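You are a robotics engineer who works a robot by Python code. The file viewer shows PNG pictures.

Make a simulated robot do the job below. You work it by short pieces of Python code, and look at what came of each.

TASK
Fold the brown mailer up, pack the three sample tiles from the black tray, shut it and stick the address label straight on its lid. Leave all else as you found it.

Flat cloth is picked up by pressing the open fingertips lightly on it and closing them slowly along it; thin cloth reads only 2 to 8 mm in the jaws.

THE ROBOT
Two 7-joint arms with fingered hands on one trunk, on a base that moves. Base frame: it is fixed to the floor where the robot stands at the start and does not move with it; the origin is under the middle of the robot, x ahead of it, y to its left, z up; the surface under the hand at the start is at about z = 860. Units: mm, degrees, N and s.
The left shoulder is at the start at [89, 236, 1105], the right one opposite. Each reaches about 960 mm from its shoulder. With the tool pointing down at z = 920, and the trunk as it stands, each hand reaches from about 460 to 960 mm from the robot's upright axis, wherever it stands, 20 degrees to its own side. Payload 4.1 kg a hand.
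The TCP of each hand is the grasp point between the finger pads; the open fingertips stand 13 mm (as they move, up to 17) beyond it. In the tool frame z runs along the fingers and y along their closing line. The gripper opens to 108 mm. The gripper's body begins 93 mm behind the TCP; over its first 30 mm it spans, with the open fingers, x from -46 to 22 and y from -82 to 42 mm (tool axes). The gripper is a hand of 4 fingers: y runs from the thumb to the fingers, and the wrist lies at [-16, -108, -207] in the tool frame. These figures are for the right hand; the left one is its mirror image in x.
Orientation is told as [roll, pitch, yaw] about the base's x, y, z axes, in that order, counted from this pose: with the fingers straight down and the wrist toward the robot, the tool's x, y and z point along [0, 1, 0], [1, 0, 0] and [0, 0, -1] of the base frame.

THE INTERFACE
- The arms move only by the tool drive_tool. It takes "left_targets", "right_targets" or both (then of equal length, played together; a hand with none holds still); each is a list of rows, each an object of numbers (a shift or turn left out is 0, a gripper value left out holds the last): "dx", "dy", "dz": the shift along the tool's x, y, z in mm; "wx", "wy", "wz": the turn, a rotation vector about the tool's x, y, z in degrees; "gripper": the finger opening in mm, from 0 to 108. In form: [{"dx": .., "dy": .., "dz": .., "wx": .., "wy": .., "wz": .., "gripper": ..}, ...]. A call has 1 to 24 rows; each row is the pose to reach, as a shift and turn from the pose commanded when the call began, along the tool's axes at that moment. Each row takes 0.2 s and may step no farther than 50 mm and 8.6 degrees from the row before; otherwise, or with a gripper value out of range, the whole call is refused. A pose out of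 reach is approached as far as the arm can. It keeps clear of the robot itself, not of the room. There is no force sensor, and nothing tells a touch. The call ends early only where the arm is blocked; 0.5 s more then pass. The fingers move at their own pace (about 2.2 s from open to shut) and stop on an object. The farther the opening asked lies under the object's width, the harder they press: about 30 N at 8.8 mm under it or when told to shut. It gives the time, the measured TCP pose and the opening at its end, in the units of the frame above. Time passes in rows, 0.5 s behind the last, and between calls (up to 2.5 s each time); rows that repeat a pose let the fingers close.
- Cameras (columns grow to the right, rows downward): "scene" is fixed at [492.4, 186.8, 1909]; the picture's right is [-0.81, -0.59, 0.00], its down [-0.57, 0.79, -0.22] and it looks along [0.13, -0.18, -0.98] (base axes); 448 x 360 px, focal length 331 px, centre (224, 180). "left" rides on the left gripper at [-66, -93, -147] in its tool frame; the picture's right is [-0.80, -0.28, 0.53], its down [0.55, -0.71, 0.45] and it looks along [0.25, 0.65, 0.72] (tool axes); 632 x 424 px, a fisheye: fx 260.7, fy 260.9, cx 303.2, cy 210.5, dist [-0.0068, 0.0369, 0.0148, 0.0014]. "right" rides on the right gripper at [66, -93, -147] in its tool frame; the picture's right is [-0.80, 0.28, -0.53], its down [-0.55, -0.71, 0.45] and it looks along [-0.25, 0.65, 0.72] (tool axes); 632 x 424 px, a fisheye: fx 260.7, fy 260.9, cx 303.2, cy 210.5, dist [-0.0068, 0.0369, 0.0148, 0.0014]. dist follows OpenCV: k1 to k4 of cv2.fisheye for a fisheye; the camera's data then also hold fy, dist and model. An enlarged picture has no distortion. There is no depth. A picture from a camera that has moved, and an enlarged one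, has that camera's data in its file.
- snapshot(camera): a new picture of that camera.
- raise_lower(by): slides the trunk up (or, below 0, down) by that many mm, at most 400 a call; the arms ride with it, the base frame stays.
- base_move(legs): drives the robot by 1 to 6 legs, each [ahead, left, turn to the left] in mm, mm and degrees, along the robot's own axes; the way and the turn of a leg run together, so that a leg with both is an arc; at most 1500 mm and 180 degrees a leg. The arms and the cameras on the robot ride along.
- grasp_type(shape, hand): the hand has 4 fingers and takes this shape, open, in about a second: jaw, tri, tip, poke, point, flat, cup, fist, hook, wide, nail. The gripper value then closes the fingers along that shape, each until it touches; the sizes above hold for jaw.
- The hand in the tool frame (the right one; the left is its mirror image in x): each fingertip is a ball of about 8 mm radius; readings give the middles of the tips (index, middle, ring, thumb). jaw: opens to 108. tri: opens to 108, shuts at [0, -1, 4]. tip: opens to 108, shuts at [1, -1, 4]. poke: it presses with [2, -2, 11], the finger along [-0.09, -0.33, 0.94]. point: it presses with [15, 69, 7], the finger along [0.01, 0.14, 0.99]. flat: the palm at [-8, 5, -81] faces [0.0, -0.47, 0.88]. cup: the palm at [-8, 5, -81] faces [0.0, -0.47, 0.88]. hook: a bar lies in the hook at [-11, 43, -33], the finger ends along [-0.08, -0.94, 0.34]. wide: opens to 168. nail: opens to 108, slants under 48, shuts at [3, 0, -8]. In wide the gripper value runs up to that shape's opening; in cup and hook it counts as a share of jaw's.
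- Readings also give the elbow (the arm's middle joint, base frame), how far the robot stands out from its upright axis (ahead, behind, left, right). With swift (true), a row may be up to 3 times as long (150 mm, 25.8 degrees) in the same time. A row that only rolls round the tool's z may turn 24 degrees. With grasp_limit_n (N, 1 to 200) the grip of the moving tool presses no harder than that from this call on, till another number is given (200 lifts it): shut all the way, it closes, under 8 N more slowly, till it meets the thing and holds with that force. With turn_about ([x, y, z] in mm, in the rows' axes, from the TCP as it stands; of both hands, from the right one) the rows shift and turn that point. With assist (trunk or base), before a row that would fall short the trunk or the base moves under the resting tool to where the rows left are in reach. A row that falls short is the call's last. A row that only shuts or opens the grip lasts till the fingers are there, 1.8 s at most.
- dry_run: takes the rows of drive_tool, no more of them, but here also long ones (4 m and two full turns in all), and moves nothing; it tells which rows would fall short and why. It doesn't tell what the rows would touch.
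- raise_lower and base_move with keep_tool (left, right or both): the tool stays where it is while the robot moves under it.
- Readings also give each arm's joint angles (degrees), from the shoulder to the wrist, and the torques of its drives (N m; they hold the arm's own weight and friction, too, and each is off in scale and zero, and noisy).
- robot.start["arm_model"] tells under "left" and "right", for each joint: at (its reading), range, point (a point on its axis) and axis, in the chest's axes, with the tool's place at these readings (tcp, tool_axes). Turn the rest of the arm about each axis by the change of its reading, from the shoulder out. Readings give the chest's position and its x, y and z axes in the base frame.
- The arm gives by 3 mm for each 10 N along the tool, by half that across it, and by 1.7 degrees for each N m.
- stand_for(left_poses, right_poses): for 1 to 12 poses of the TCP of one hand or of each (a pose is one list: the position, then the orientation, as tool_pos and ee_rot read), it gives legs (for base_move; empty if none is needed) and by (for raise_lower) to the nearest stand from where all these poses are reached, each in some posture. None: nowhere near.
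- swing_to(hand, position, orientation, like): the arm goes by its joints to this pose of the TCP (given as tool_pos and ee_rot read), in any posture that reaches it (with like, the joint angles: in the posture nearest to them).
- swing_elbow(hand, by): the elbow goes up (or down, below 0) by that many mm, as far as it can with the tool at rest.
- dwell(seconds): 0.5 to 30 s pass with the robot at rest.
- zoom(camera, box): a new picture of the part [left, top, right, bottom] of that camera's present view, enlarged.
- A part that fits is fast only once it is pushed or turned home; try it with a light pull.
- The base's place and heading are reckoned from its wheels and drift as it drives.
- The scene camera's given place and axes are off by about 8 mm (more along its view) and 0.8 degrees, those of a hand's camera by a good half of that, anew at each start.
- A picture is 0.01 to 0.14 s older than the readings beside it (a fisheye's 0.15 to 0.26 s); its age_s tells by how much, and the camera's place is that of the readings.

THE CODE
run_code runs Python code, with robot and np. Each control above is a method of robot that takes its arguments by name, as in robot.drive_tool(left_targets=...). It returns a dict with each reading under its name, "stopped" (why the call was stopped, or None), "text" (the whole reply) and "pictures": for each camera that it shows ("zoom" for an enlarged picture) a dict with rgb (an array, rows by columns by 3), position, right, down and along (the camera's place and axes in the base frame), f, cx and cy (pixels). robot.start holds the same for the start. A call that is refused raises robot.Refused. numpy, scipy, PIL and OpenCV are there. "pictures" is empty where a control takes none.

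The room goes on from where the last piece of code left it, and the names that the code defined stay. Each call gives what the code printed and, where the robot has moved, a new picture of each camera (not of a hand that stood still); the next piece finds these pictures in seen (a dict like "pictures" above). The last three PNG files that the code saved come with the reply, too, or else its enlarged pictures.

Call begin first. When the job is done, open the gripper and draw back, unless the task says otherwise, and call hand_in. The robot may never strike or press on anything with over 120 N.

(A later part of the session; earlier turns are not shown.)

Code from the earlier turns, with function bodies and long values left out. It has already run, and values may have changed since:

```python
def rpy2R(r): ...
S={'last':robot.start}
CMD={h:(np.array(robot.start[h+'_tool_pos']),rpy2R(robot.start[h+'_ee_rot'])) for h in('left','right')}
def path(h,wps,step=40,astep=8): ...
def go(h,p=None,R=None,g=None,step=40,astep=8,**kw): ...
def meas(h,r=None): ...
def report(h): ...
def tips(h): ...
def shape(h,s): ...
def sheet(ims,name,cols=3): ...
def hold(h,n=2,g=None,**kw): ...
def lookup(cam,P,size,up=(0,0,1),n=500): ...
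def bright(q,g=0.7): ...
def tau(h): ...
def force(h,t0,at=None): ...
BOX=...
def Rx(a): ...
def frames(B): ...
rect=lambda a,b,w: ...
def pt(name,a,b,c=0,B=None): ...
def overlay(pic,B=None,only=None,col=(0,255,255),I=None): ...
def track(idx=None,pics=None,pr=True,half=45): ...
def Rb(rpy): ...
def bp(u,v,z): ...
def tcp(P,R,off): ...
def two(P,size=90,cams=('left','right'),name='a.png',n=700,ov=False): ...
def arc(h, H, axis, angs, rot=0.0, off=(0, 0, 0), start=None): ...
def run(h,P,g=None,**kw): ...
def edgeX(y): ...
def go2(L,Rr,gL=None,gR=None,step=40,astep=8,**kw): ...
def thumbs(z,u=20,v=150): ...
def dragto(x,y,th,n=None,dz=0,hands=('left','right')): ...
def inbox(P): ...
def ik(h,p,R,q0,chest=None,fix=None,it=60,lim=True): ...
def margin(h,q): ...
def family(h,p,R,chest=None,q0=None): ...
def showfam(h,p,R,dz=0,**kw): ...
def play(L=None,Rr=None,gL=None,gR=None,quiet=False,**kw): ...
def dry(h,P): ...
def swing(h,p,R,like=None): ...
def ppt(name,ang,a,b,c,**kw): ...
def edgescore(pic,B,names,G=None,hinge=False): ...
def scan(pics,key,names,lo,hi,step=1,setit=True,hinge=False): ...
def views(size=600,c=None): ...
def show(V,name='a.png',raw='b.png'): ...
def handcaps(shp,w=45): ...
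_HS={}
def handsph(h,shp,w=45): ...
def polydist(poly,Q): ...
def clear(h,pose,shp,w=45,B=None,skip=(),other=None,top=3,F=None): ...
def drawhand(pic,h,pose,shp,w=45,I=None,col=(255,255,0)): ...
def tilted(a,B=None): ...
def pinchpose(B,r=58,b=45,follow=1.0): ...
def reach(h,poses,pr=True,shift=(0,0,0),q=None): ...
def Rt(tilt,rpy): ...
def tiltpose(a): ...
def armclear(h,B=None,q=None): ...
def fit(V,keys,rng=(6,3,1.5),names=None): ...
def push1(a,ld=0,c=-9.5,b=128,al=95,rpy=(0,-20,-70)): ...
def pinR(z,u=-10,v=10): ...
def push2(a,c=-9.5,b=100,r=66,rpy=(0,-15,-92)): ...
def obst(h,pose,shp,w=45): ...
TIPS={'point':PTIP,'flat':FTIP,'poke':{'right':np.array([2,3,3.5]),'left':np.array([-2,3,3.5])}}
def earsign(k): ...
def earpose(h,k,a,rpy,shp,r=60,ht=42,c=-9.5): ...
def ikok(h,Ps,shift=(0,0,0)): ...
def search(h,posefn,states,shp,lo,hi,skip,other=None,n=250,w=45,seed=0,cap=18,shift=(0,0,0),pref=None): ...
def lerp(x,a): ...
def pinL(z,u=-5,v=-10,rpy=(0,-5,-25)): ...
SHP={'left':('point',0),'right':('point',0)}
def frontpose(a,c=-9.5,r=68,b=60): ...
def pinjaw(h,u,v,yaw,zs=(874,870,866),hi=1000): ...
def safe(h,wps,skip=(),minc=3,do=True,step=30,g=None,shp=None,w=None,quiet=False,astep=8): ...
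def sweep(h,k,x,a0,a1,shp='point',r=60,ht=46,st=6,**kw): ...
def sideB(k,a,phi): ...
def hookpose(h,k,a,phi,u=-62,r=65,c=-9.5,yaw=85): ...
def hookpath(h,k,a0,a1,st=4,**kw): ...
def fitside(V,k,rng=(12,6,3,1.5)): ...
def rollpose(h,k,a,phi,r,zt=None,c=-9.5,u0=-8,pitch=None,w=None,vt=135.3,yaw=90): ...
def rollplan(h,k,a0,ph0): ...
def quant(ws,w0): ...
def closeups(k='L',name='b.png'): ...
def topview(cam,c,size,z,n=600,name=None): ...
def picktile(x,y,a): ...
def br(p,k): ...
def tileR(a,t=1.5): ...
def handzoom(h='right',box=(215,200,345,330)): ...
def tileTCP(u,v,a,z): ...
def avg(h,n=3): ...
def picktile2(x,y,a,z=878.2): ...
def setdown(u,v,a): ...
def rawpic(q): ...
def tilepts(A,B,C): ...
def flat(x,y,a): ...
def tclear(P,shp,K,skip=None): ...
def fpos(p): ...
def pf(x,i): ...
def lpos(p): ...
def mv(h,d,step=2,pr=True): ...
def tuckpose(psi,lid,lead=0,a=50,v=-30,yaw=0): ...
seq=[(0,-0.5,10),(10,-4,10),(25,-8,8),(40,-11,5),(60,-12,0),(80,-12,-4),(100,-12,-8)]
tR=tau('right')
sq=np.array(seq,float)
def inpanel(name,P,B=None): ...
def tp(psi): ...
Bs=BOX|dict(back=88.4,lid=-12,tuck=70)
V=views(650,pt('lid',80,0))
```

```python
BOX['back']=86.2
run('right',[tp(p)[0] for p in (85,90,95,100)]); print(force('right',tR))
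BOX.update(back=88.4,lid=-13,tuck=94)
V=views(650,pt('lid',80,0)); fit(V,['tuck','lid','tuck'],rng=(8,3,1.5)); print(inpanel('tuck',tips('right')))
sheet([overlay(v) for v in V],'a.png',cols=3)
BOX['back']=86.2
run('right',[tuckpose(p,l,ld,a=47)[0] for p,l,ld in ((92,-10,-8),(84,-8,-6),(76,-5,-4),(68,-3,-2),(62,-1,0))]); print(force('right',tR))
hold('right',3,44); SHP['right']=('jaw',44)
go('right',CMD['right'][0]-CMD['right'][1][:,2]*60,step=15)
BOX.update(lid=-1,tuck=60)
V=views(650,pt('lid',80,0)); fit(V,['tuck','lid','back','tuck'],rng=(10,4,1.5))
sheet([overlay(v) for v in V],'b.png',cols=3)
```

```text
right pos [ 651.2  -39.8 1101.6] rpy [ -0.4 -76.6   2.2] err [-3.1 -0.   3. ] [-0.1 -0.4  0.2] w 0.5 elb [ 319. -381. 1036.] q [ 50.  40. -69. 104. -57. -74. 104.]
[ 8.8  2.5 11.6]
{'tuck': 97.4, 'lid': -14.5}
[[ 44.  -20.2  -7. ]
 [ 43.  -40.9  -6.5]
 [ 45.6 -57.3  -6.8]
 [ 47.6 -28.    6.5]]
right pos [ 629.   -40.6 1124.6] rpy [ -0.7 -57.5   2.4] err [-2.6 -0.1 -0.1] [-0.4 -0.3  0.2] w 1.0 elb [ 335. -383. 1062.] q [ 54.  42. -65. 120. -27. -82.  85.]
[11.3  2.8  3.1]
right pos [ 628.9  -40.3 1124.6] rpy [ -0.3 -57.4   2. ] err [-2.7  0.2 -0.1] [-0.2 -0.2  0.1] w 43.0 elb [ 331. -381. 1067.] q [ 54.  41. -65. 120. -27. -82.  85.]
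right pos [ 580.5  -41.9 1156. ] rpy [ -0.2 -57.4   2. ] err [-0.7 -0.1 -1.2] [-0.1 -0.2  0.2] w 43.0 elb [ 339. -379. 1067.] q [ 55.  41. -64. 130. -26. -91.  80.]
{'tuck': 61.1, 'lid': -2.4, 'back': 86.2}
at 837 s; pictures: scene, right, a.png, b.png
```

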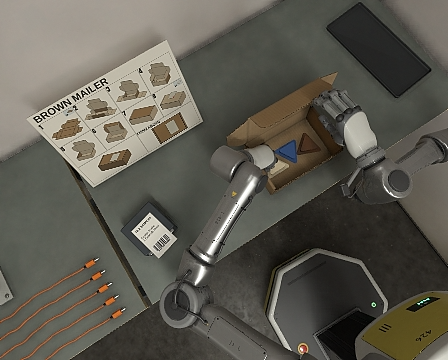

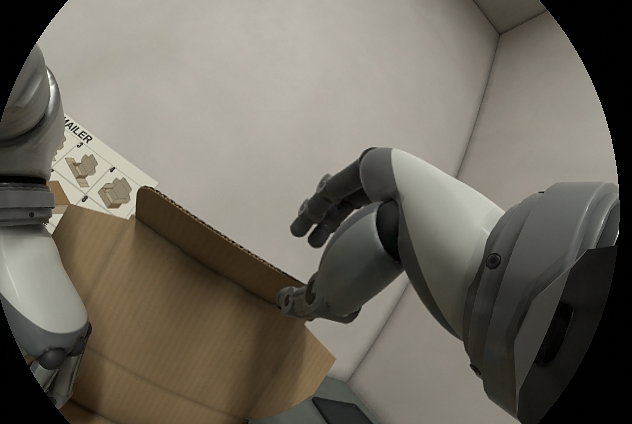

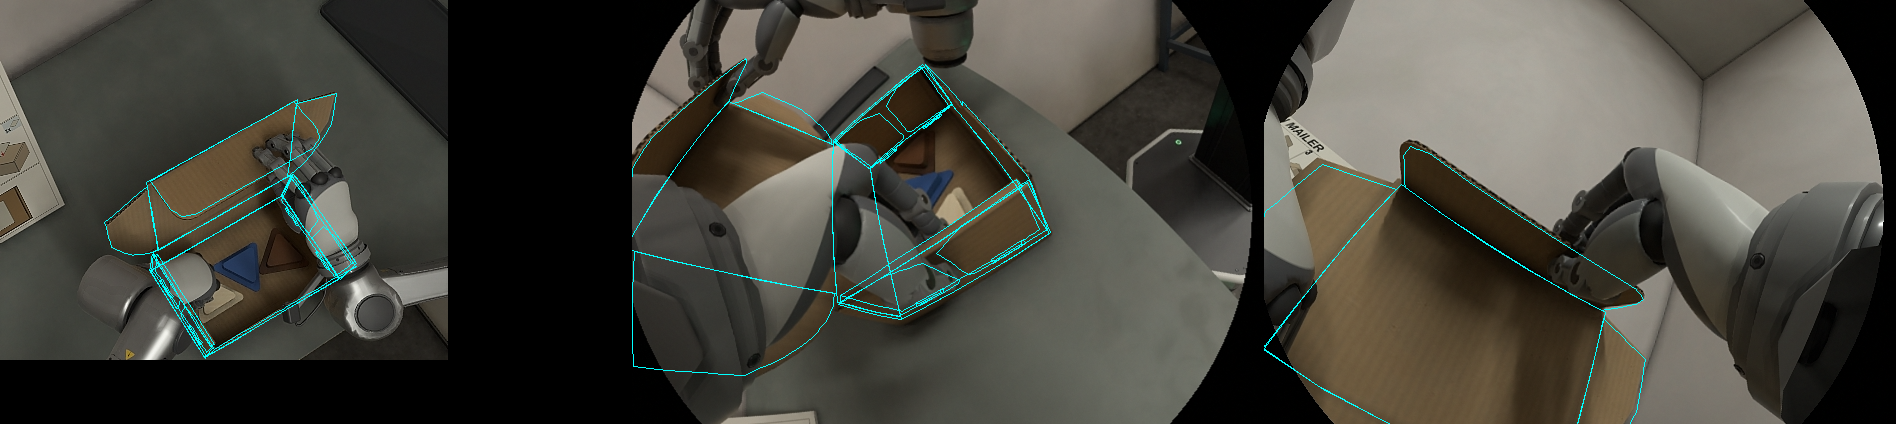

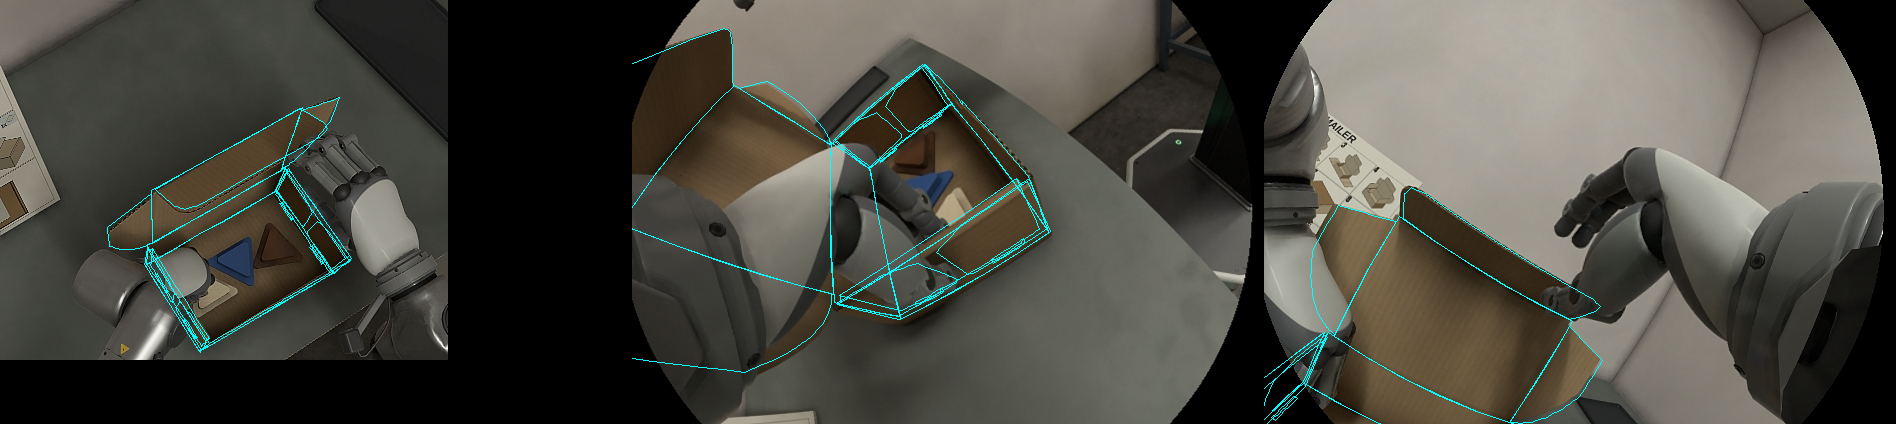

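```python
print(frames(BOX)['dustR'].round(2),frames(BOX)['dustL'].round(2))
def dusttip(k,phi,a=50,b=72,c=-9.5,B=None):
    B=(B or BOX)|{'dust'+k:phi}; s=1 if k=='L' else -1
    return pt('dust'+k,a,-s*b,c,B)
print(dusttip('R',0),dusttip('R',90),dusttip('L',0),dusttip('L',90))
phis=[0,20,45,70,100]
def pf(x,i):
    t=phis[i]/100; R=Rb(x[:3]+np.array([0,0,x[3]])*t); return (tcp(dusttip('R',phis[i]),R,TIPS['point']['right']),R)
xR=search('right',pf,[dict(dustR=p) for p in phis],'point',[-30,-60,60,-50],[30,-10,125,0],skip=(('dustR','index2'),),n=200,other=(CMD['left'],)+SHP['left'],cap=9)
reach('right',[pf(xR,i) for i in range(5)])
```

```text
[[   0.     0.1   -1.   660.2]
 [  -1.     0.    -0.  -125. ]
 [   0.     1.     0.1  940.8]
 [   0.     0.     0.     1. ]] [[ -0.   -0.1  -1.  653.8]
 [  1.   -0.   -0.  105.5]
 [  0.   -1.    0.1 940.8]
 [  0.    0.    0.    1. ]]
[ 678.8 -174.5 1011.4] [ 618.6 -135.6 1017.8] [ 669.6  156.  1011.4] [ 611.6  113.9 1017.8]
point score 3.0 [ 30. -14.  64.   0.] (3.0, 'dustR', 'index1') (np.float64(10.072608574110461), np.float64(413.57375403586065))
    right ok [  81.   43. -137.   28.   27.   91.   94.] margin 10 j3 elb [ 383. -360. 1197.]
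    right ok [  85.   49. -134.   42.   22.   84.   92.] margin 13 j3 elb [ 371. -385. 1232.]
    right ok [  88.   54. -133.   53.   20.   78.   90.] margin 14 j3 elb [ 358. -404. 1260.]
    right ok [  90.   56. -133.   61.   18.   72.   90.] margin 14 j3 elb [ 350. -414. 1276.]
    right ok [  92.   57. -132.   67.   18.   68.   90.] margin 15 j3 elb [ 348. -413. 1286.]
at 837 s; pictures: none, as the robot has not moved
```

```python
for x in ([0,-40,100,-30],[0,-30,100,-40],[15,-30,90,-30],[20,-25,80,-20],[25,-20,70,-10],[10,-45,95,-25],[20,-40,80,-20]):
    x=np.array(x,float); Ps=[pf(x,i) for i in range(5)]
    cl=[clear('right',P,'point',0,B=BOX|dict(dustR=p),skip=(('dustR','index2'),),other=(CMD['left'],)+SHP['left'],top=1)[0] for P,p in zip(Ps,phis)]
    P=path('right',[([560,-280,1120],rpy2R([0,-35,50])),(Ps[0][0]+[15,-70,0],Ps[0][1])]+Ps,30,8)
    print(x,cl,ikok('right',P),Ps[0][1]@np.array([0,.14,.99]))
```

```text
[  0. -40. 100. -30.] [(1.5, 'dustR', 'index1'), (4.1, 'dustR', 'index1'), (7.1, 'dustR', 'index1'), (9.4, 'dustR', 'index1'), (11.0, 'dustR', 'index1')] (-1, 0) [-0.1  0.7 -0.7]
[  0. -30. 100. -40.] [(1.0, 'dustR', 'index1'), (2.9, 'dustR', 'index1'), (5.3, 'dustR', 'index1'), (7.3, 'dustR', 'index1'), (9.1, 'dustR', 'index1')] (-1, 0) [-0.1  0.6 -0.8]
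[ 15. -30.  90. -30.] [(3.0, 'dustR', 'index1'), (5.2, 'dustR', 'index1'), (7.5, 'dustR', 'index1'), (9.2, 'dustR', 'index1'), (10.0, 'dustR', 'index1')] (-1, 0) [-0.3  0.6 -0.8]
[ 20. -25.  80. -20.] [(2.6, 'dustR', 'index1'), (5.0, 'dustR', 'index1'), (7.5, 'dustR', 'index1'), (9.0, 'dustR', 'index1'), (9.3, 'dustR', 'index1')] (-1, 0) [-0.3  0.6 -0.8]
[ 25. -20.  70. -10.] [(2.4, 'dustR', 'index1'), (5.0, 'dustR', 'index1'), (7.6, 'dustR', 'index1'), (8.9, 'dustR', 'index1'), (8.7, 'dustR', 'index1')] (-1, 0) [-0.3  0.5 -0.8]
[ 10. -45.  95. -25.] [(3.1, 'dustR', 'index1'), (6.0, 'dustR', 'index1'), (9.0, 'dustR', 'index1'), (11.0, 'dustR', 'index1'), (11.9, 'dustR', 'index1')] (-1, 0) [-0.3  0.8 -0.6]
[ 20. -40.  80. -20.] [(2.4, 'dustR', 'index1'), (5.5, 'dustR', 'index1'), (8.7, 'dustR', 'index1'), (10.8, 'dustR', 'index1'), (11.6, 'dustR', 'index1')] (-1, 0) [-0.2  0.7 -0.6]
at 837 s; pictures: none, as the robot has not moved
```

```python
JT={'right':np.array([9,37.7,4.]),'left':np.array([-9,37.7,4.])}
def pfd(h,x,phi,a=50,b=72):
    k='R' if h=='right' else 'L'; m=np.array([1,1,1]) if h=='right' else np.array([-1,1,-1]); x=np.array(x,float)
    R=Rb((x[:3]+np.array([0,0,x[3]])*phi/100)*m); return (tcp(dusttip(k,phi,a,b),R,JT[h]),R)
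for x in ([55,0,0,0],[60,-15,15,0],[70,-15,10,0],[45,-15,20,0],[60,-25,20,0],[75,-30,10,0]):
    Ps=[pfd('right',x,p) for p in phis]
    cl=[clear('right',P,'jaw',60,B=BOX|dict(dustR=p),skip=(('dustR','index2'),('dustR','middle2'),('dustR','ring2')),other=(CMD['left'],)+SHP['left'],top=1)[0] for P,p in zip(Ps,phis)]
    P=path('right',[([580,-280,1120],rpy2R([30,-35,5])),(Ps[0][0]+[15,-60,0],Ps[0][1])]+Ps,30,8)
    T=np.array([[9,37.7,4],[-10,37.7,4],[-28,37.7,0]])
    print(x,cl,ikok('right',P)); print(inpanel('dustR',Ps[0][0]+T@Ps[0][1].T).round().tolist(),inpanel('dustR',Ps[-1][0]+T@Ps[-1][1].T,BOX|dict(dustR=100)).round().tolist())
```

```text
[55, 0, 0, 0] [(6.5, 'dustR', 'index1'), (9.6, 'dustR', 'index1'), (11.7, 'dustR', 'index1'), (11.6, 'dustR', 'index1'), (8.4, 'dustR', 'index1')] (np.float64(9.573357419129422), np.float64(577.5862936212519))
[[50.0, 72.0, -9.0], [61.0, 57.0, -11.0], [74.0, 44.0, -13.0]] [[50.0, 72.0, -9.0], [46.0, 57.0, -20.0], [43.0, 44.0, -33.0]]
[60, -15, 15, 0] [(7.1, 'dustR', 'index1'), (9.7, 'dustR', 'index1'), (11.2, 'dustR', 'index1'), (10.5, 'dustR', 'index1'), (7.0, 'dustR', 'index1')] (np.float64(9.573357419129422), np.float64(577.5862936212519))
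[[50.0, 72.0, -9.0], [58.0, 57.0, -18.0], [69.0, 45.0, -26.0]] [[50.0, 72.0, -10.0], [40.0, 57.0, -16.0], [31.0, 45.0, -26.0]]
[70, -15, 10, 0] [(7.2, 'dustR', 'index1'), (10.3, 'dustR', 'index1'), (12.4, 'dustR', 'index1'), (12.0, 'dustR', 'index1'), (8.5, 'dustR', 'index1')] (np.float64(9.573357419129422), np.float64(577.5862936212519))
[[50.0, 72.0, -9.0], [56.0, 55.0, -17.0], [65.0, 41.0, -24.0]] [[50.0, 72.0, -10.0], [42.0, 55.0, -14.0], [33.0, 41.0, -21.0]]
[45, -15, 20, 0] [(6.3, 'dustR', 'index1'), (8.1, 'dustR', 'index1'), (8.9, 'dustR', 'index1'), (8.0, 'dustR', 'index1'), (4.7, 'dustR', 'index1')] (np.float64(9.573357419129422), np.float64(577.5862936212519))
[[50.0, 72.0, -9.0], [61.0, 60.0, -19.0], [75.0, 51.0, -27.0]] [[50.0, 72.0, -10.0], [39.0, 60.0, -19.0], [28.0, 51.0, -31.0]]
[60, -25, 20, 0] [(6.4, 'dustR', 'index1'), (8.9, 'dustR', 'index1'), (10.5, 'dustR', 'index1'), (10.0, 'dustR', 'index1'), (6.9, 'dustR', 'index1')] (np.float64(9.573357419129422), np.float64(577.5862936212519))
[[50.0, 72.0, -9.0], [57.0, 58.0, -21.0], [66.0, 47.0, -32.0]] [[50.0, 72.0, -9.0], [38.0, 58.0, -14.0], [25.0, 47.0, -22.0]]
[75, -30, 10, 0] [(5.9, 'dustR', 'index1'), (9.3, 'dustR', 'index1'), (11.8, 'dustR', 'index1'), (12.1, 'dustR', 'index1'), (9.3, 'dustR', 'index1')] (np.float64(9.573357419129422), np.float64(577.5862936212519))
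[[50.0, 72.0, -9.0], [53.0, 57.0, -21.0], [60.0, 44.0, -32.0]] [[50.0, 72.0, -10.0], [38.0, 57.0, -11.0], [26.0, 44.0, -16.0]]
at 837 s; pictures: none, as the robot has not moved
```

```python
xd=[70,-15,10,0]; P0=pfd('right',xd,0,a=50,b=76); SHP['right']=('jaw',60); hold('right',1,60,quiet=True,grasp_limit_n=200)
safe('right',[([590,-190,1150],rpy2R([25,-40,5])),([640,-250,1080],rpy2R([55,-20,10])),(P0[0]+[14,-45,0],P0[1]),(P0[0]+[10,0,0],P0[1])],step=30)
tR=tau('right'); ims=[bright(lookup('right',dusttip('R',0),170,n=500))]
run('right',[pfd('right',xd,p,b=76) for p in np.arange(0,71,7)]); print(force('right',tR),S['last']['right_fingertips'])
BOX.update(dustR=60,lid=5)
V=views(650,pt('lid',80,0)); fit(V,['lid','dustR','lid','dustR'],rng=(12,4,2),names=['dustR']); print(inpanel('dustR',tips('right')))
sheet([overlay(v) for v in V],'a.png',cols=3)
```

```text
path right clear ((10.2, 'dustR', 'index2'), 39) of 40 block 427 ik margin 10 elbow 559
right pos [ 655.  -190.8  998.1] rpy [ 70.1 -15.   11.5] err [-1.8 -2.7 -0.6] [ 0.1  0.  -0.1] w 58.2 elb [ 279. -497. 1176.] q [ 62.  66. -93.  83.  39.  41. 105.]
right pos [ 593.4 -164.9 1005.3] rpy [ 70.2 -15.   11.4] err [0.2 0.7 0.8] [ 0.2  0.  -0.1] w 60.3 elb [ 238. -525. 1178.] q [ 56.  73. -86. 101.  43.  30.  96.]
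[ 3.  -1.6  0.2] [[9.0, 38.3, 5.7], [-9.9, 36.4, 4.0], [-28.3, 38.2, -0.4], [-3.4, -38.6, 3.3]]
{'lid': 12.6, 'dustR': 44.1}
[[ 32.2  85.   -0.8]
 [ 36.7  67.5  -7. ]
 [ 39.7  51.7 -17.1]
 [ 96.5  65.6  38.7]]
at 846 s; pictures: scene, right, a.png
```

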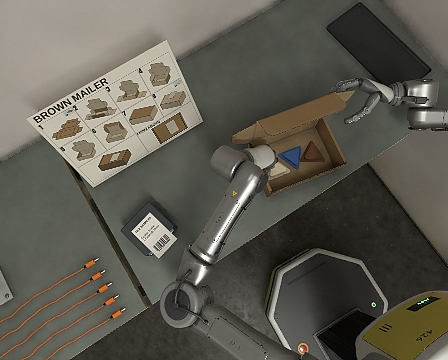

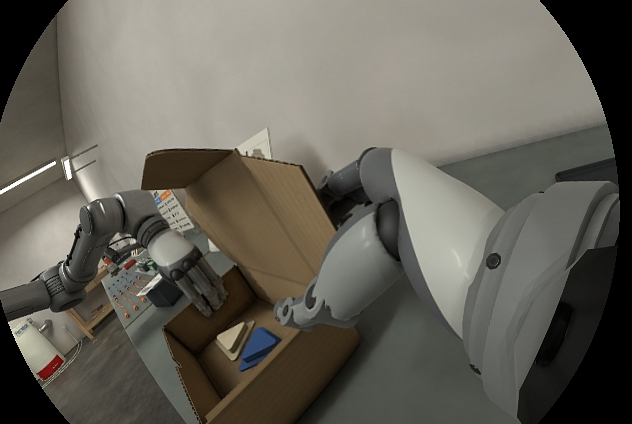

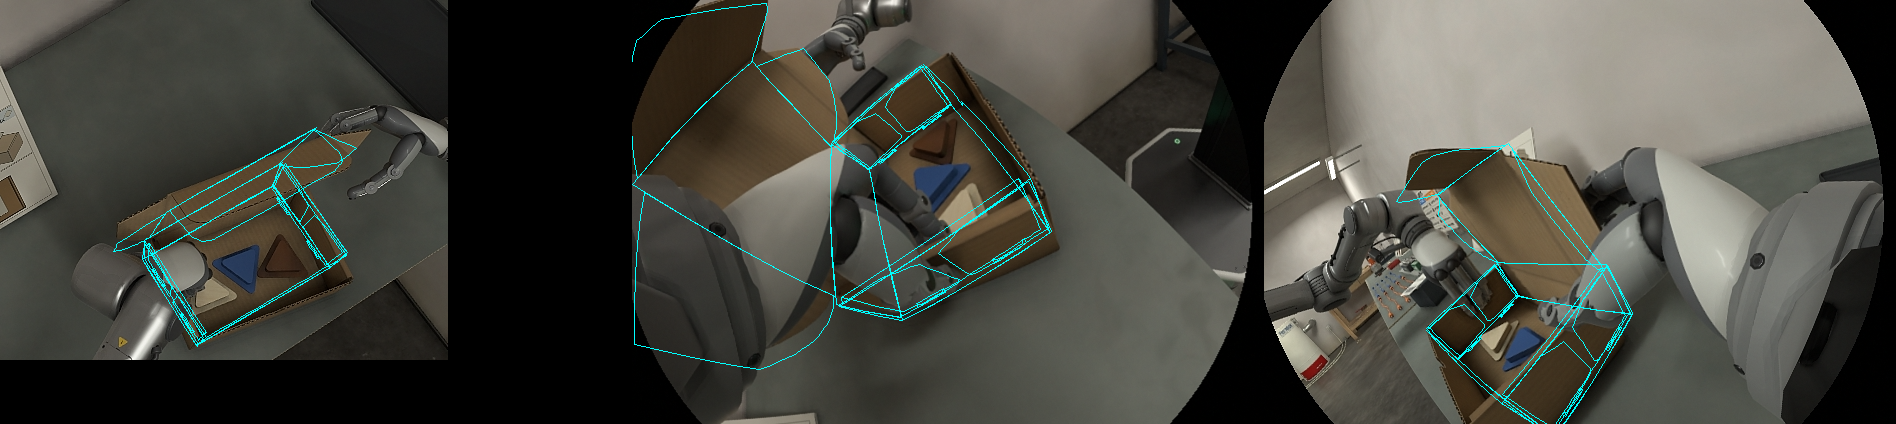

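```python
run('right',[pfd('right',xd,p,b=76) for p in np.arange(63,-1,-7)]); go('right',CMD['right'][0]+[10,-20,0],step=10)
report('left'); print(S['last']['left_fingertips'])
BOX.update(dustR=0,lid=-2)
V=views(650,pt('lid',60,0)); fit(V,['th','x','y','lid','dustR','tuck','th','x','y'],rng=(12,6,3,1.5))
sheet([overlay(v) for v in V],'a.png',cols=3)
```

```text
right pos [ 626.2 -189.4  999.3] rpy [ 70.1 -15.1  11.5] err [-0.7 -0.7 -1.5] [ 0.1 -0.1 -0.1] w 59.7 elb [ 257. -511. 1178.] q [ 59.  70. -90.  90.  39.  37. 102.]
right pos [ 635.7 -208.  1000.7] rpy [ 70.1 -15.1  11.5] err [-1.2  0.6 -0.1] [ 0.1 -0.1 -0.1] w 59.7 elb [ 262. -509. 1188.] q [ 62.  70. -94.  86.  40.  42. 104.]
left pos [564.5 111.  915.2] rpy [  0.1   0.1 -88.7] err [-2.2  0.7  1.2] [ 0.1 -0.1 -0.3] w 5.5 elb [ 337.  464. 1082.] q [ 56.  42. -49. 102.  88. -69. -29.]
[[-10.0, 6.0, 4.1], [9.3, 8.6, 3.8], [27.7, 8.7, 0.6], [0.2, -12.6, 3.2]]
{'th': -2.6, 'x': 561.5, 'y': -11.2, 'lid': 3.6, 'dustR': 4.1, 'tuck': 58.6}
at 850 s; pictures: scene, right, a.png
```

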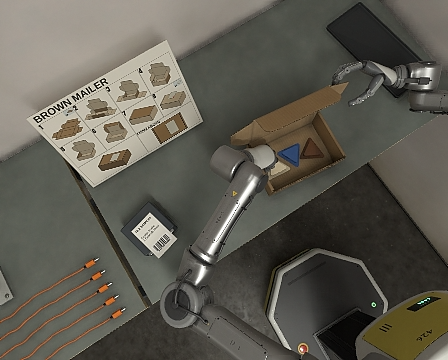

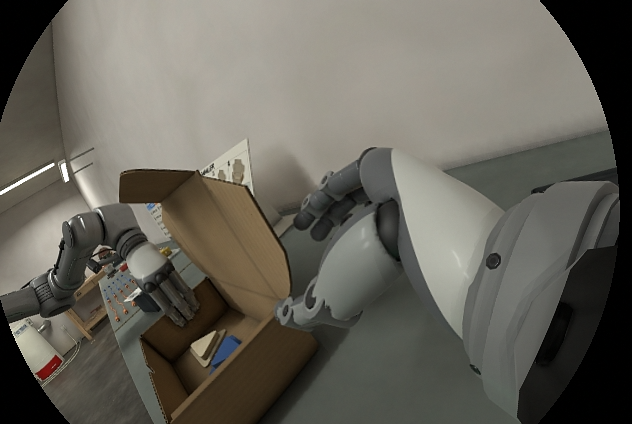

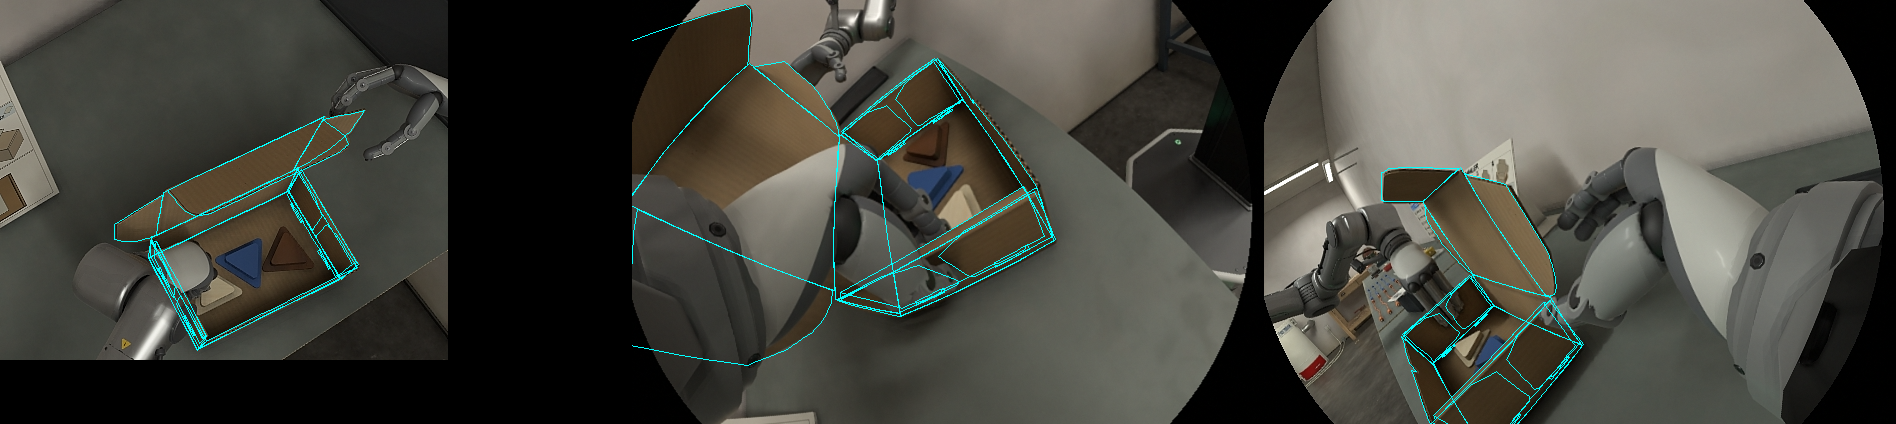

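```python
BOX.update(dustR=0,lid=2)
def dustpose(h,phi,rho,lid,al=45,a=46,b=112,B=None,twist=0):
    k='R' if h=='right' else 'L'; s=1 if k=='L' else -1; B=(B or BOX)|{'dustL':phi,'dustR':phi,'lid':lid}
    F=frames(B|{'lid':lid-twist})['lid']; eb=F[:3,0]; ev=F[:3,1]; en=F[:3,2]; r=np.radians(rho); A=np.radians(al)
    ad=s*ev*np.cos(r)+en*np.sin(r); y=-en*np.cos(r)+s*ev*np.sin(r); z=-(ad*np.cos(A)+eb*np.sin(A)); R=np.c_[np.cross(y,z),y,z]
    return (tcp(pt('dust'+k,a,-s*b,0,B),R,[0,-0.5,3.5]),R),B
print(frames(BOX)['lid'].round(2))
dseq=[(0,5,2),(15,20,2),(30,32,2),(50,46,2),(75,58,2),(95,66,2),(95,66,15),(95,66,30),(95,66,45)]
sk=[('dust'+k,n) for k in 'LR' for n in ('index2','middle2','thumb2')]
for al in (40,50):
    PR=[dustpose('right',*s,al=al) for s in dseq]; PL=[dustpose('left',*s,al=al) for s in dseq]
    for s,(P,B),(Q,_) in zip(dseq,PR,PL): print(s,P[0],clear('right',P,'tri',2,B=B,skip=sk,other=(Q,'tri',2),top=3))
    reach('right',[P for P,B in PR])
    reach('left',[(np.array([570,260,1000.]),rpy2R([-20,-10,-50])),(np.array([600,260,1060.]),rpy2R([-40,-10,-10]))]+[P for P,B in PL])
```

```text
[[  0.    0.1  -1.  648.4]
 [ -0.    1.    0.1 -15.1]
 [  1.    0.    0.  940.8]
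 [  0.    0.    0.    1. ]]
(0, 5, 2) [ 644.8 -179.1 1055. ] [(-1.6, 'dustR', 'ring2'), (32.6, 'lid', 'index2'), (52.5, 'tuck', 'index2')]
(15, 20, 2) [ 632.2 -177.  1055.4] [(-1.6, 'dustR', 'ring2'), (32.6, 'lid', 'index2'), (52.6, 'tuck', 'index2')]
(30, 32, 2) [ 620.8 -171.7 1055.8] [(-0.5, 'dustR', 'ring2'), (32.0, 'lid', 'index2'), (52.0, 'tuck', 'index2')]
(50, 46, 2) [ 608.5 -160.6 1056.2] [(1.6, 'dustR', 'ring2'), (30.9, 'lid', 'index2'), (50.7, 'tuck', 'index2')]
(75, 58, 2) [ 599.7 -142.1 1056.5] [(4.4, 'dustR', 'thumb1'), (28.7, 'lid', 'index2'), (47.1, 'tuck', 'thumb0')]
(95, 66, 2) [ 598.8 -125.8 1056.5] [(0.1, 'dustR', 'thumb1'), (27.1, 'lid', 'index2'), (30.8, 'other wrist', 'wrist')]
(95, 66, 15) [ 574.  -124.7 1043.6] [(0.1, 'dustR', 'thumb1'), (27.1, 'lid', 'index2'), (30.8, 'other wrist', 'wrist')]
(95, 66, 30) [ 549.8 -123.6 1022.1] [(0.1, 'dustR', 'thumb1'), (27.1, 'lid', 'index2'), (30.8, 'other wrist', 'wrist')]
(95, 66, 45) [ 531.9 -122.8  995.1] [(0.1, 'dustR', 'thumb1'), (20.4, 'sideR', 'ring2'), (20.4, 'spR', 'ring2')]
    right ok [ 76.  78. -92. 111.  47. -12. 112.] margin 33 j4 elb [ 247. -520. 1270.]
    right ok [ 61.  77. -73. 120.  29. -35. 132.] margin 24 j4 elb [ 233. -532. 1218.]
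    right ok [ 58.  74. -70. 126.  21. -54. 144.] margin 18 j4 elb [ 242. -526. 1201.]
    right ok [ 60.  67. -71. 131.  19. -77. 155.] margin 13 j4 elb [ 274. -501. 1181.]
    right ok [ 63.  58. -72. 132.  19. -97. 163.] margin 9 j7 elb [ 316. -459. 1163.]
    right ok [  65.   51.  -73.  130.   21. -109.  168.] margin 4 j7 elb [ 345. -420. 1151.]
    right ok [  59.   49.  -79.  132.   -1. -112.  172.] margin 0 j7 elb [ 330. -421. 1107.]
    right ok [  48.   45.  -82.  126.  -29. -111.  172.] margin 0 j7 elb [ 298. -417. 1038.]
    right ok [  31.   39.  -73.  114.  -57. -100.  172.] margin 0 j7 elb [ 227. -406.  953.]
    left ok [ 44.  62. -31. 105. 102. -61.  -6.] margin 39 j4 elb [ 242.  573. 1113.]
    left ok [ 39.  68. -32. 115.  79. -41.  49.] margin 29 j4 elb [ 205.  600. 1126.]
    left ok [ 48.  51. -39. 108.  60. -50.  79.] margin 36 j4 elb [ 291.  517. 1082.]
    left ok [ 45.  48. -39. 116.  37. -60. 102.] margin 28 j4 elb [ 282.  509. 1054.]
    left ok [ 44.  44. -41. 121.  23. -74. 115.] margin 23 j4 elb [ 287.  489. 1034.]
    left ok [ 46.  37. -45. 123.  11. -91. 126.] margin 21 j4 elb [ 305.  449. 1018.]
    left ok [  49.   30.  -50.  122.    3. -106.  134.] margin 9 j6 elb [ 326.  400. 1010.]
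    left ok [  51.   24.  -52.  118.   -1. -115.  139.] margin 0 j6 elb [ 341.  359. 1010.]
    left ok [  46.   27.  -62.  121.  -17. -109.  146.] margin 6 j6 elb [315. 384. 986.]
    left ok [  41.   29.  -71.  117.  -37. -103.  157.] margin 12 j6 elb [285. 404. 963.]
    left ok [ 37.  30. -77. 108. -56. -99. 171.] margin 1 j7 elb [262. 412. 945.]
(0, 5, 2) [ 644.8 -178.7 1055.4] [(-1.6, 'dustR', 'ring2'), (31.6, 'lid', 'index2'), (52.5, 'tuck', 'index2')]
(15, 20, 2) [ 632.4 -176.6 1055.8] [(-1.6, 'dustR', 'ring2'), (31.6, 'lid', 'index2'), (52.6, 'tuck', 'index2')]
(30, 32, 2) [ 621.1 -171.4 1056.2] [(-0.5, 'dustR', 'ring2'), (31.0, 'lid', 'index2'), (52.1, 'tuck', 'index2')]
(50, 46, 2) [ 608.8 -160.3 1056.6] [(1.8, 'dustR', 'ring2'), (29.9, 'lid', 'index2'), (44.6, 'tuck', 'thumb0')]
(75, 58, 2) [ 600.1 -141.9 1056.9] [(4.9, 'dustR', 'thumb1'), (27.7, 'lid', 'index2'), (36.4, 'tuck', 'thumb0')]
(95, 66, 2) [ 599.2 -125.7 1056.9] [(0.9, 'dustR', 'thumb1'), (7.7, 'other wrist', 'wrist'), (26.1, 'lid', 'index2')]
(95, 66, 15) [ 574.3 -124.5 1044.1] [(0.9, 'dustR', 'thumb1'), (7.7, 'other wrist', 'wrist'), (26.1, 'lid', 'index2')]
(95, 66, 30) [ 549.9 -123.4 1022.7] [(0.9, 'dustR', 'thumb1'), (7.7, 'other wrist', 'wrist'), (26.1, 'lid', 'index2')]
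(95, 66, 45) [ 531.9 -122.6  995.7] [(0.9, 'dustR', 'thumb1'), (7.7, 'other wrist', 'wrist'), (21.6, 'sideR', 'ring2')]
    right ok [  93.   76. -109.  112.   48.  -16.  113.] margin 32 j4 elb [ 262. -497. 1324.]
    right ok [ 83.  78. -96. 120.  34. -37. 132.] margin 24 j4 elb [ 255. -511. 1292.]
    right ok [ 82.  75. -94. 126.  30. -54. 145.] margin 18 j4 elb [ 266. -504. 1285.]
    right ok [ 83.  70. -93. 130.  32. -74. 158.] margin 14 j4 elb [ 296. -480. 1281.]
    right ok [ 86.  62. -93. 131.  37. -91. 170.] margin 2 j7 elb [ 333. -441. 1278.]
    right ok [  80.   54.  -83.  129.   40. -105.  172.] margin 0 j7 elb [ 358. -412. 1235.]
    right ok [  66.   50.  -81.  133.   15. -115.  172.] margin 0 j7 elb [ 348. -414. 1150.]
    right NO [  50.   44.  -79.  129.  -18. -115.  165.] margin 0 j6 elb [ 310. -408. 1047.]
    right ok [  44.   42.  -86.  120.  -40. -114.  172.] margin 0 j7 elb [ 285. -405. 1008.]
    left ok [ 44.  62. -31. 105. 102. -61.  -6.] margin 39 j4 elb [ 242.  573. 1113.]
    left ok [ 39.  68. -32. 115.  79. -41.  49.] margin 29 j4 elb [ 205.  600. 1126.]
    left ok [ 54.  51. -43. 108.  58. -58.  79.] margin 36 j4 elb [ 308.  510. 1106.]
    left ok [ 52.  49. -44. 116.  40. -69. 100.] margin 28 j4 elb [ 306.  505. 1090.]
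    left ok [ 52.  46. -46. 120.  30. -81. 114.] margin 24 j4 elb [ 314.  487. 1078.]
    left ok [ 54.  40. -50. 122.  22. -98. 127.] margin 17 j6 elb [ 334.  451. 1068.]
    left ok [  57.   33.  -54.  120.   18. -112.  136.] margin 3 j6 elb [ 355.  404. 1062.]
    left NO [  68.   35.  -66.  119.   28. -115.  156.] margin 0 j6 elb [ 384.  394. 1128.]
    left NO [  68.   37.  -78.  125.   13. -115.  167.] margin 0 j6 elb [ 377.  408. 1122.]
    left NO [  57.   34.  -83.  123.  -15. -115.  166.] margin 0 j6 elb [ 347.  407. 1049.]
    left ok [  50.   32.  -89.  114.  -37. -114.  172.] margin 0 j7 elb [ 321.  407. 1007.]
at 850 s; pictures: none, as the robot has not moved
```

```python
_hc=handcaps
def handcaps(shp,w=45):
    C=_hc(shp,w)
    if shp=='tri':
        cur=[(-33,33,-85),(-29,29,-38),(-28,2,-42),(-27,-8,-59)]
        C=[c for c in C if not c[0].startswith('ring')]+[('ring%d'%i,cur[i],cur[i+1],r) for i,r in enumerate((10,9,8.3))]
    return C
_HS.clear()
def dustR_(h,rho,lid,al,B):
    s=1 if h=='left' else -1
    F=frames(B|{'lid':lid})['lid']; eb=F[:3,0]; ev=F[:3,1]; en=F[:3,2]; r=np.radians(rho); A=np.radians(al)
    ad=s*ev*np.cos(r)+en*np.sin(r); y=-en*np.cos(r)+s*ev*np.sin(r); z=-(ad*np.cos(A)+eb*np.sin(A)); return np.c_[np.cross(y,z),y,z]
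def dustpose2(h,phi,rho,lid,w,al=40,a=33,b=118,c=-9,twist=0,B=None):
    k='R' if h=='right' else 'L'; s=1 if k=='L' else -1; B=(B or BOX)|{'dustL':phi,'dustR':phi,'lid':lid}
    R=dustR_(h,rho,lid-twist,al,B); return (tcp(pt('dust'+k,a,-s*b,c,B),R,[-s*9.3,8+w/2,4]),R),B
ph1=[(0,8,2),(15,20,2),(30,30,2),(50,40,2),(70,45,2)]
PR=[dustpose('right',*s,al=40,a=41)+(2,) for s in ph1]; PL=[dustpose('left',*s,al=40,a=41)+(2,) for s in ph1]
print(inpanel('dustR',PR[-1][0][0]+PR[-1][0][1]@[9.3,9,4],PR[-1][1]))
ph2=[(75,42,2,30,0),(96,38,2,30,0),(96,38,15,30,5),(96,38,30,30,10),(96,38,45,30,18)]
PR+=[dustpose2('right',*s[:4],twist=s[4])+(30,) for s in ph2]; PL+=[dustpose2('left',*s[:4],twist=s[4])+(30,) for s in ph2]
for s,(P,B,w),(Q,_,_) in zip(ph1+ph2,PR,PL): print(s,P[0],clear('right',P,'tri',w,B=B,skip=sk[:1]+sk[3:4] if w>5 else sk,other=(Q,'tri',w),top=3))
reach('right',[P[0] for P in PR])
reach('left',[(np.array([570,260,1000.]),rpy2R([-20,-10,-50])),(np.array([600,260,1060.]),rpy2R([-40,-10,-10]))]+[P[0] for P in PL])
```

```text
[[ 31.2 118.8  -5.9]]
(0, 8, 2) [ 644.8 -174.1 1055. ] [(8.1, 'dustR', 'middle1'), (28.3, 'lid', 'index2'), (49.3, 'tuck', 'index2')]
(15, 20, 2) [ 633.7 -172.2 1055.4] [(9.0, 'dustR', 'middle1'), (27.8, 'lid', 'index2'), (49.0, 'tuck', 'index2')]
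(30, 30, 2) [ 623.6 -167.5 1055.7] [(9.4, 'dustR', 'thumb1'), (26.8, 'lid', 'index2'), (48.2, 'tuck', 'index2')]
(50, 40, 2) [ 612.7 -157.7 1056. ] [(6.6, 'dustR', 'thumb1'), (25.0, 'lid', 'index2'), (46.5, 'tuck', 'index2')]
(70, 45, 2) [ 606.  -144.9 1056.3] [(1.6, 'dustR', 'thumb1'), (22.7, 'lid', 'index2'), (43.9, 'tuck', 'index2')]
(75, 42, 2, 30, 0) [ 593.7 -136.6 1055.9] [(6.3, 'dustR', 'middle2'), (25.1, 'lid', 'index2'), (45.9, 'tuck', 'index2')]
(96, 38, 2, 30, 0) [ 589.4 -126.3 1056. ] [(2.7, 'dustR', 'thumb2'), (25.1, 'lid', 'index2'), (41.1, 'tuck', 'index1')]
(96, 38, 15, 30, 5) [ 564.2 -125.2 1042.9] [(3.0, 'dustR', 'thumb2'), (25.1, 'lid', 'index2'), (41.0, 'tuck', 'index1')]
(96, 38, 30, 30, 10) [ 539.4 -124.1 1020.8] [(3.1, 'dustR', 'thumb2'), (25.0, 'lid', 'index2'), (40.8, 'tuck', 'index1')]
(96, 38, 45, 30, 18) [ 520.2 -123.2  993.9] [(2.8, 'dustR', 'thumb2'), (24.7, 'lid', 'index2'), (36.0, 'tuck', 'thumb0')]
    right ok [ 66.  77. -77. 113.  48. -22. 110.] margin 31 j4 elb [ 243. -526. 1234.]
    right ok [ 57.  75. -67. 120.  31. -38. 128.] margin 24 j4 elb [ 235. -530. 1201.]
    right ok [ 55.  73. -65. 125.  23. -53. 139.] margin 19 j4 elb [ 242. -524. 1184.]
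    right ok [ 56.  68. -66. 129.  19. -70. 147.] margin 15 j4 elb [ 262. -508. 1169.]
    right ok [ 57.  64. -67. 131.  18. -80. 151.] margin 13 j4 elb [ 281. -492. 1159.]
    right ok [ 57.  65. -67. 133.  18. -78. 151.] margin 11 j4 elb [ 276. -496. 1159.]
    right ok [ 56.  66. -67. 133.  18. -74. 148.] margin 11 j4 elb [ 273. -498. 1161.]
    right ok [ 50.  65. -69. 136.   1. -76. 152.] margin 8 j4 elb [ 256. -504. 1129.]
    right ok [ 41.  62. -73. 135. -21. -76. 156.] margin 9 j4 elb [ 233. -505. 1086.]
    right ok [ 35.  60. -75. 131. -37. -75. 160.] margin 12 j7 elb [ 211. -502. 1052.]
    left ok [ 44.  62. -31. 105. 102. -61.  -6.] margin 39 j4 elb [ 242.  573. 1113.]
    left ok [ 39.  68. -32. 115.  79. -41.  49.] margin 29 j4 elb [ 205.  600. 1126.]
    left ok [ 48.  49. -39. 110.  54. -52.  84.] margin 34 j4 elb [ 291.  513. 1074.]
    left ok [ 45.  47. -40. 116.  36. -61. 102.] margin 28 j4 elb [ 285.  505. 1053.]
    left ok [ 44.  44. -41. 120.  25. -72. 113.] margin 24 j4 elb [ 288.  489. 1035.]
    left ok [ 45.  39. -44. 123.  15. -84. 122.] margin 21 j4 elb [ 299.  462. 1021.]
    left ok [ 46.  36. -46. 123.  11. -92. 126.] margin 21 j4 elb [ 309.  439. 1015.]
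    left ok [ 45.  36. -46. 125.  12. -91. 125.] margin 19 j4 elb [ 305.  444. 1014.]
    left ok [ 45.  37. -46. 126.  14. -88. 123.] margin 18 j4 elb [ 303.  448. 1015.]
    left ok [ 39.  37. -50. 130.  -1. -83. 125.] margin 14 j4 elb [272. 459. 986.]
    left ok [ 31.  37. -55. 129. -20. -75. 129.] margin 15 j4 elb [227. 468. 952.]
    left ok [ 24.  37. -57. 125. -36. -66. 134.] margin 19 j4 elb [184. 472. 926.]
at 850 s; pictures: none, as the robot has not moved
```

```python
hold('left',3,40,quiet=True); SHP['left']=('jaw',40)
go('left',CMD['left'][0]+[0,0,60],step=15,quiet=True)
def pre(h,d=70):
    (p,R),_=dustpose(h,*ph1[0],al=40,a=41); return (p-R[:,2]*d,R)
safe('left',[([550,260,1010],rpy2R([-20,-10,-50])),([590,260,1070],rpy2R([-40,-10,-20])),pre('left')],step=30)
safe('right',[(CMD['right'][0]+[0,-50,20],None),pre('right')],step=30)
for h in ('left','right'):
    shape(h,'tri'); hold(h,2,44,quiet=True); SHP[h]=('tri',44); print(S['last'][h+'_fingertips'])
V=views(650,pt('lid',60,0)); fit(V,['th','x','y','lid','dustR','dustL','tuck','th','x','y','lid'],rng=(6,3,1.5))
sheet([overlay(v) for v in V],'a.png',cols=3)
```

```text
path left clear ((25.2, 'inL', 'middle2'), 1) of 35 block 115 ik margin 33 elbow 594
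left pos [ 656.4  194.8 1101.9] rpy [-49.6   1.7   5.5] err [ 0.7 -2.1  1.7] [ 0.2 -0.1  0.1] w 40.7 elb [ 271.  553. 1123.] q [ 50.  58. -37. 112.  64. -51.  81.]
path right clear ((20.5, 'dustR', 'index2'), 1) of 15 block 596 ik margin 30 elbow 536
right pos [ 634.2 -226.4 1098.2] rpy [ 49.8   1.8 -10.5] err [-2.2  0.5 -2. ] [0.1 0.  0.1] w 59.7 elb [ 211. -522. 1342.] q [  97.   85. -117.  111.   34.   -2.  131.]
left tri [[-8.6, 61.6, 4.0], [9.5, 60.6, 4.2], [27.7, -6.6, -57.4], [7.4, -61.4, 2.4]] 102.7
[[-10.5, 28.6, 5.0], [8.8, 28.9, 5.5], [26.6, -8.2, -60.8], [1.1, -30.2, 2.1]]
right tri [[8.9, 62.2, 4.6], [-9.2, 60.9, 4.0], [-27.1, -8.6, -56.9], [-7.0, -61.2, 1.8]] 104.3
[[10.0, 29.5, 5.5], [-9.0, 30.1, 3.5], [-27.1, -6.5, -59.5], [-2.4, -31.2, 3.4]]
{'th': -2.5, 'x': 561.5, 'y': -11.2, 'lid': 3.5, 'dustR': 4.9, 'dustL': 1.1, 'tuck': 59.0}
at 866 s; pictures: scene, right, left, a.png
```

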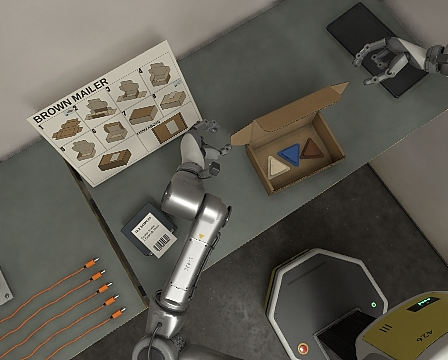

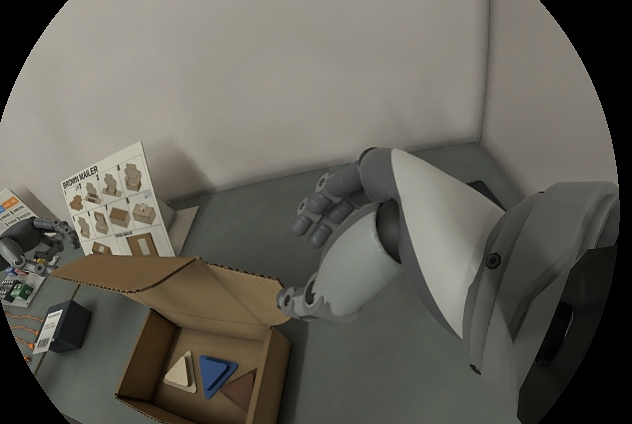

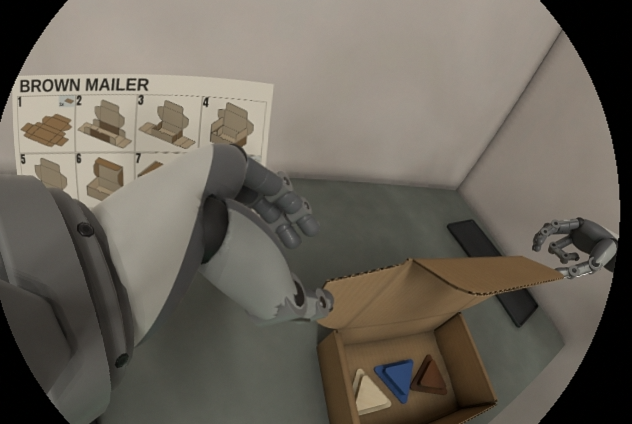

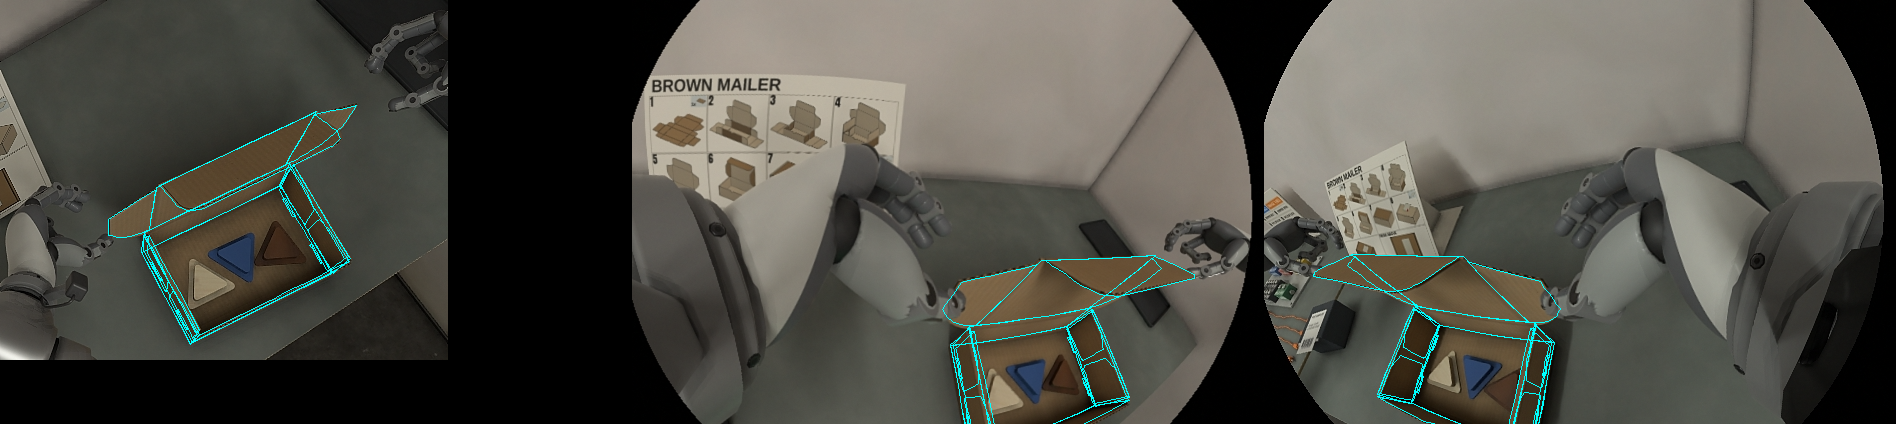

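```python
showfam('right',*CMD['right'])
```

```text
   [ 120.   75. -135.  109.  147.    1.   32.] elb [ 240. -462. 1424.] margin 12 j3
   [  90.   85. -105.  113.   58.   -9.  107.] elb [ 213. -526. 1326.] margin 31 j4
   [ 80.  85. -90. 114.  67. -15.  97.] elb [ 209. -534. 1301.] margin 30 j4
   [ 69.  84. -75. 114.  70. -21.  91.] elb [ 207. -541. 1272.] margin 30 j4
   [ 59.  82. -60. 114.  72. -28.  86.] elb [ 205. -545. 1238.] margin 30 j4
   [ 49.  77. -45. 114.  72. -36.  82.] elb [ 206. -544. 1197.] margin 30 j4
   [ 40.  70. -30. 113.  71. -46.  78.] elb [ 210. -534. 1142.] margin 31 j4
   [ 35.  58. -15. 113.  67. -60.  72.] elb [ 223. -501. 1072.] margin 31 j4
   [ 34.  41.   0. 112.  60. -78.  63.] elb [ 250. -431. 1000.] margin 32 j4
   [ 38.  23.  15. 111.  49. -97.  51.] elb [ 289. -326.  961.] margin 18 j6
   [  47.    7.   30.  109.   34. -110.   36.] elb [ 327. -224.  974.] margin 5 j6
   [  57.   -2.   45.  106.   18. -116.   21.] elb [ 355. -149. 1017.] margin -1 j6
   [  68.   -8.   60.  104.    3. -118.    6.] elb [ 373. -101. 1072.] margin -3 j6
   [  79.  -10.   75.  101.  -11. -116.   -8.] elb [ 385.  -72. 1130.] margin -1 j6
   [  90.   -9.   90.   98.  -23. -112.  -20.] elb [ 392.  -58. 1190.] margin 3 j6
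   [ 100.   -6.  105.   96.  -35. -106.  -30.] elb [ 394.  -58. 1252.] margin 9 j6
   [110.  -1. 120.  94. -46. -97. -40.] elb [ 390.  -73. 1317.] margin 18 j6
   [118.   8. 135.  92. -57. -87. -48.] elb [ 381. -106. 1380.] margin 12 j3
at 866 s; pictures: none, as the robot has not moved
```

```python
r=robot.swing_elbow(hand='right',by=-190); S['last']=r; print(r['stopped']); report('right')
BOX.update(dustL=1,dustR=4,lid=3.5)
ph1=[(2,8,3.5),(15,20,3.5),(30,30,3.5),(50,40,3.5),(70,45,3.5)]
A1=np.array(ph1,float)
def P1(h,phi): return dustpose(h,phi,np.interp(phi,A1[:,0],A1[:,1]),3.5,al=40,a=41)[0]
for h in ('left','right'): safe(h,[P1(h,2)],do=False)
go2(P1('left',2),P1('right',2),step=15)
for h,k in(('left','L'),('right','R')): print(inpanel('dust'+k,tips(h)))
sheet([bright(lookup('left',P1('left',2)[0],150,n=500)),bright(lookup('right',P1('right',2)[0],150,n=500))],'a.png')
```

```text
None
right pos [ 634.5 -227.6 1098.1] rpy [ 49.9   2.  -10.5] err [-1.9 -0.6 -2.1] [0.2 0.2 0.1] w 43.8 elb [ 206. -540. 1153.] q [ 41.  73. -32. 114.  72. -44.  79.]
path left clear ((15.6, 'dustL', 'ring1'), 6) of 7 block 194 ik margin 33 elbow 543
path right clear ((15.6, 'dustR', 'ring1'), 6) of 7 block 565 ik margin 29 elbow 531
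left pos [ 654.7  144.6 1056.5] rpy [-49.7   0.3   5.4] err [0.3 0.7 1.4] [ 0.3  0.  -0.2] w 42.6 elb [ 287.  526. 1075.] q [ 48.  52. -41. 112.  52. -50.  87.]
right pos [ 639.3 -174.7 1054.9] rpy [ 49.7   0.6 -10.4] err [-1.5 -1.  -0.2] [-0.2  0.3  0.1] w 43.8 elb [ 227. -516. 1103.] q [ 40.  64. -36. 116.  56. -45.  86.]
[[  37.3 -120.4  -29.4]
 [  49.3 -105.4  -28.2]
 [ 106.5 -134.7   16. ]
 [  40.4 -111.5   29.7]]
[[ 36.2 118.  -30.5]
 [ 50.  104.8 -30.1]
 [107.1 131.9  10.4]
 [ 41.6 110.2  30.7]]
at 870 s; pictures: scene, right, left, a.png
```

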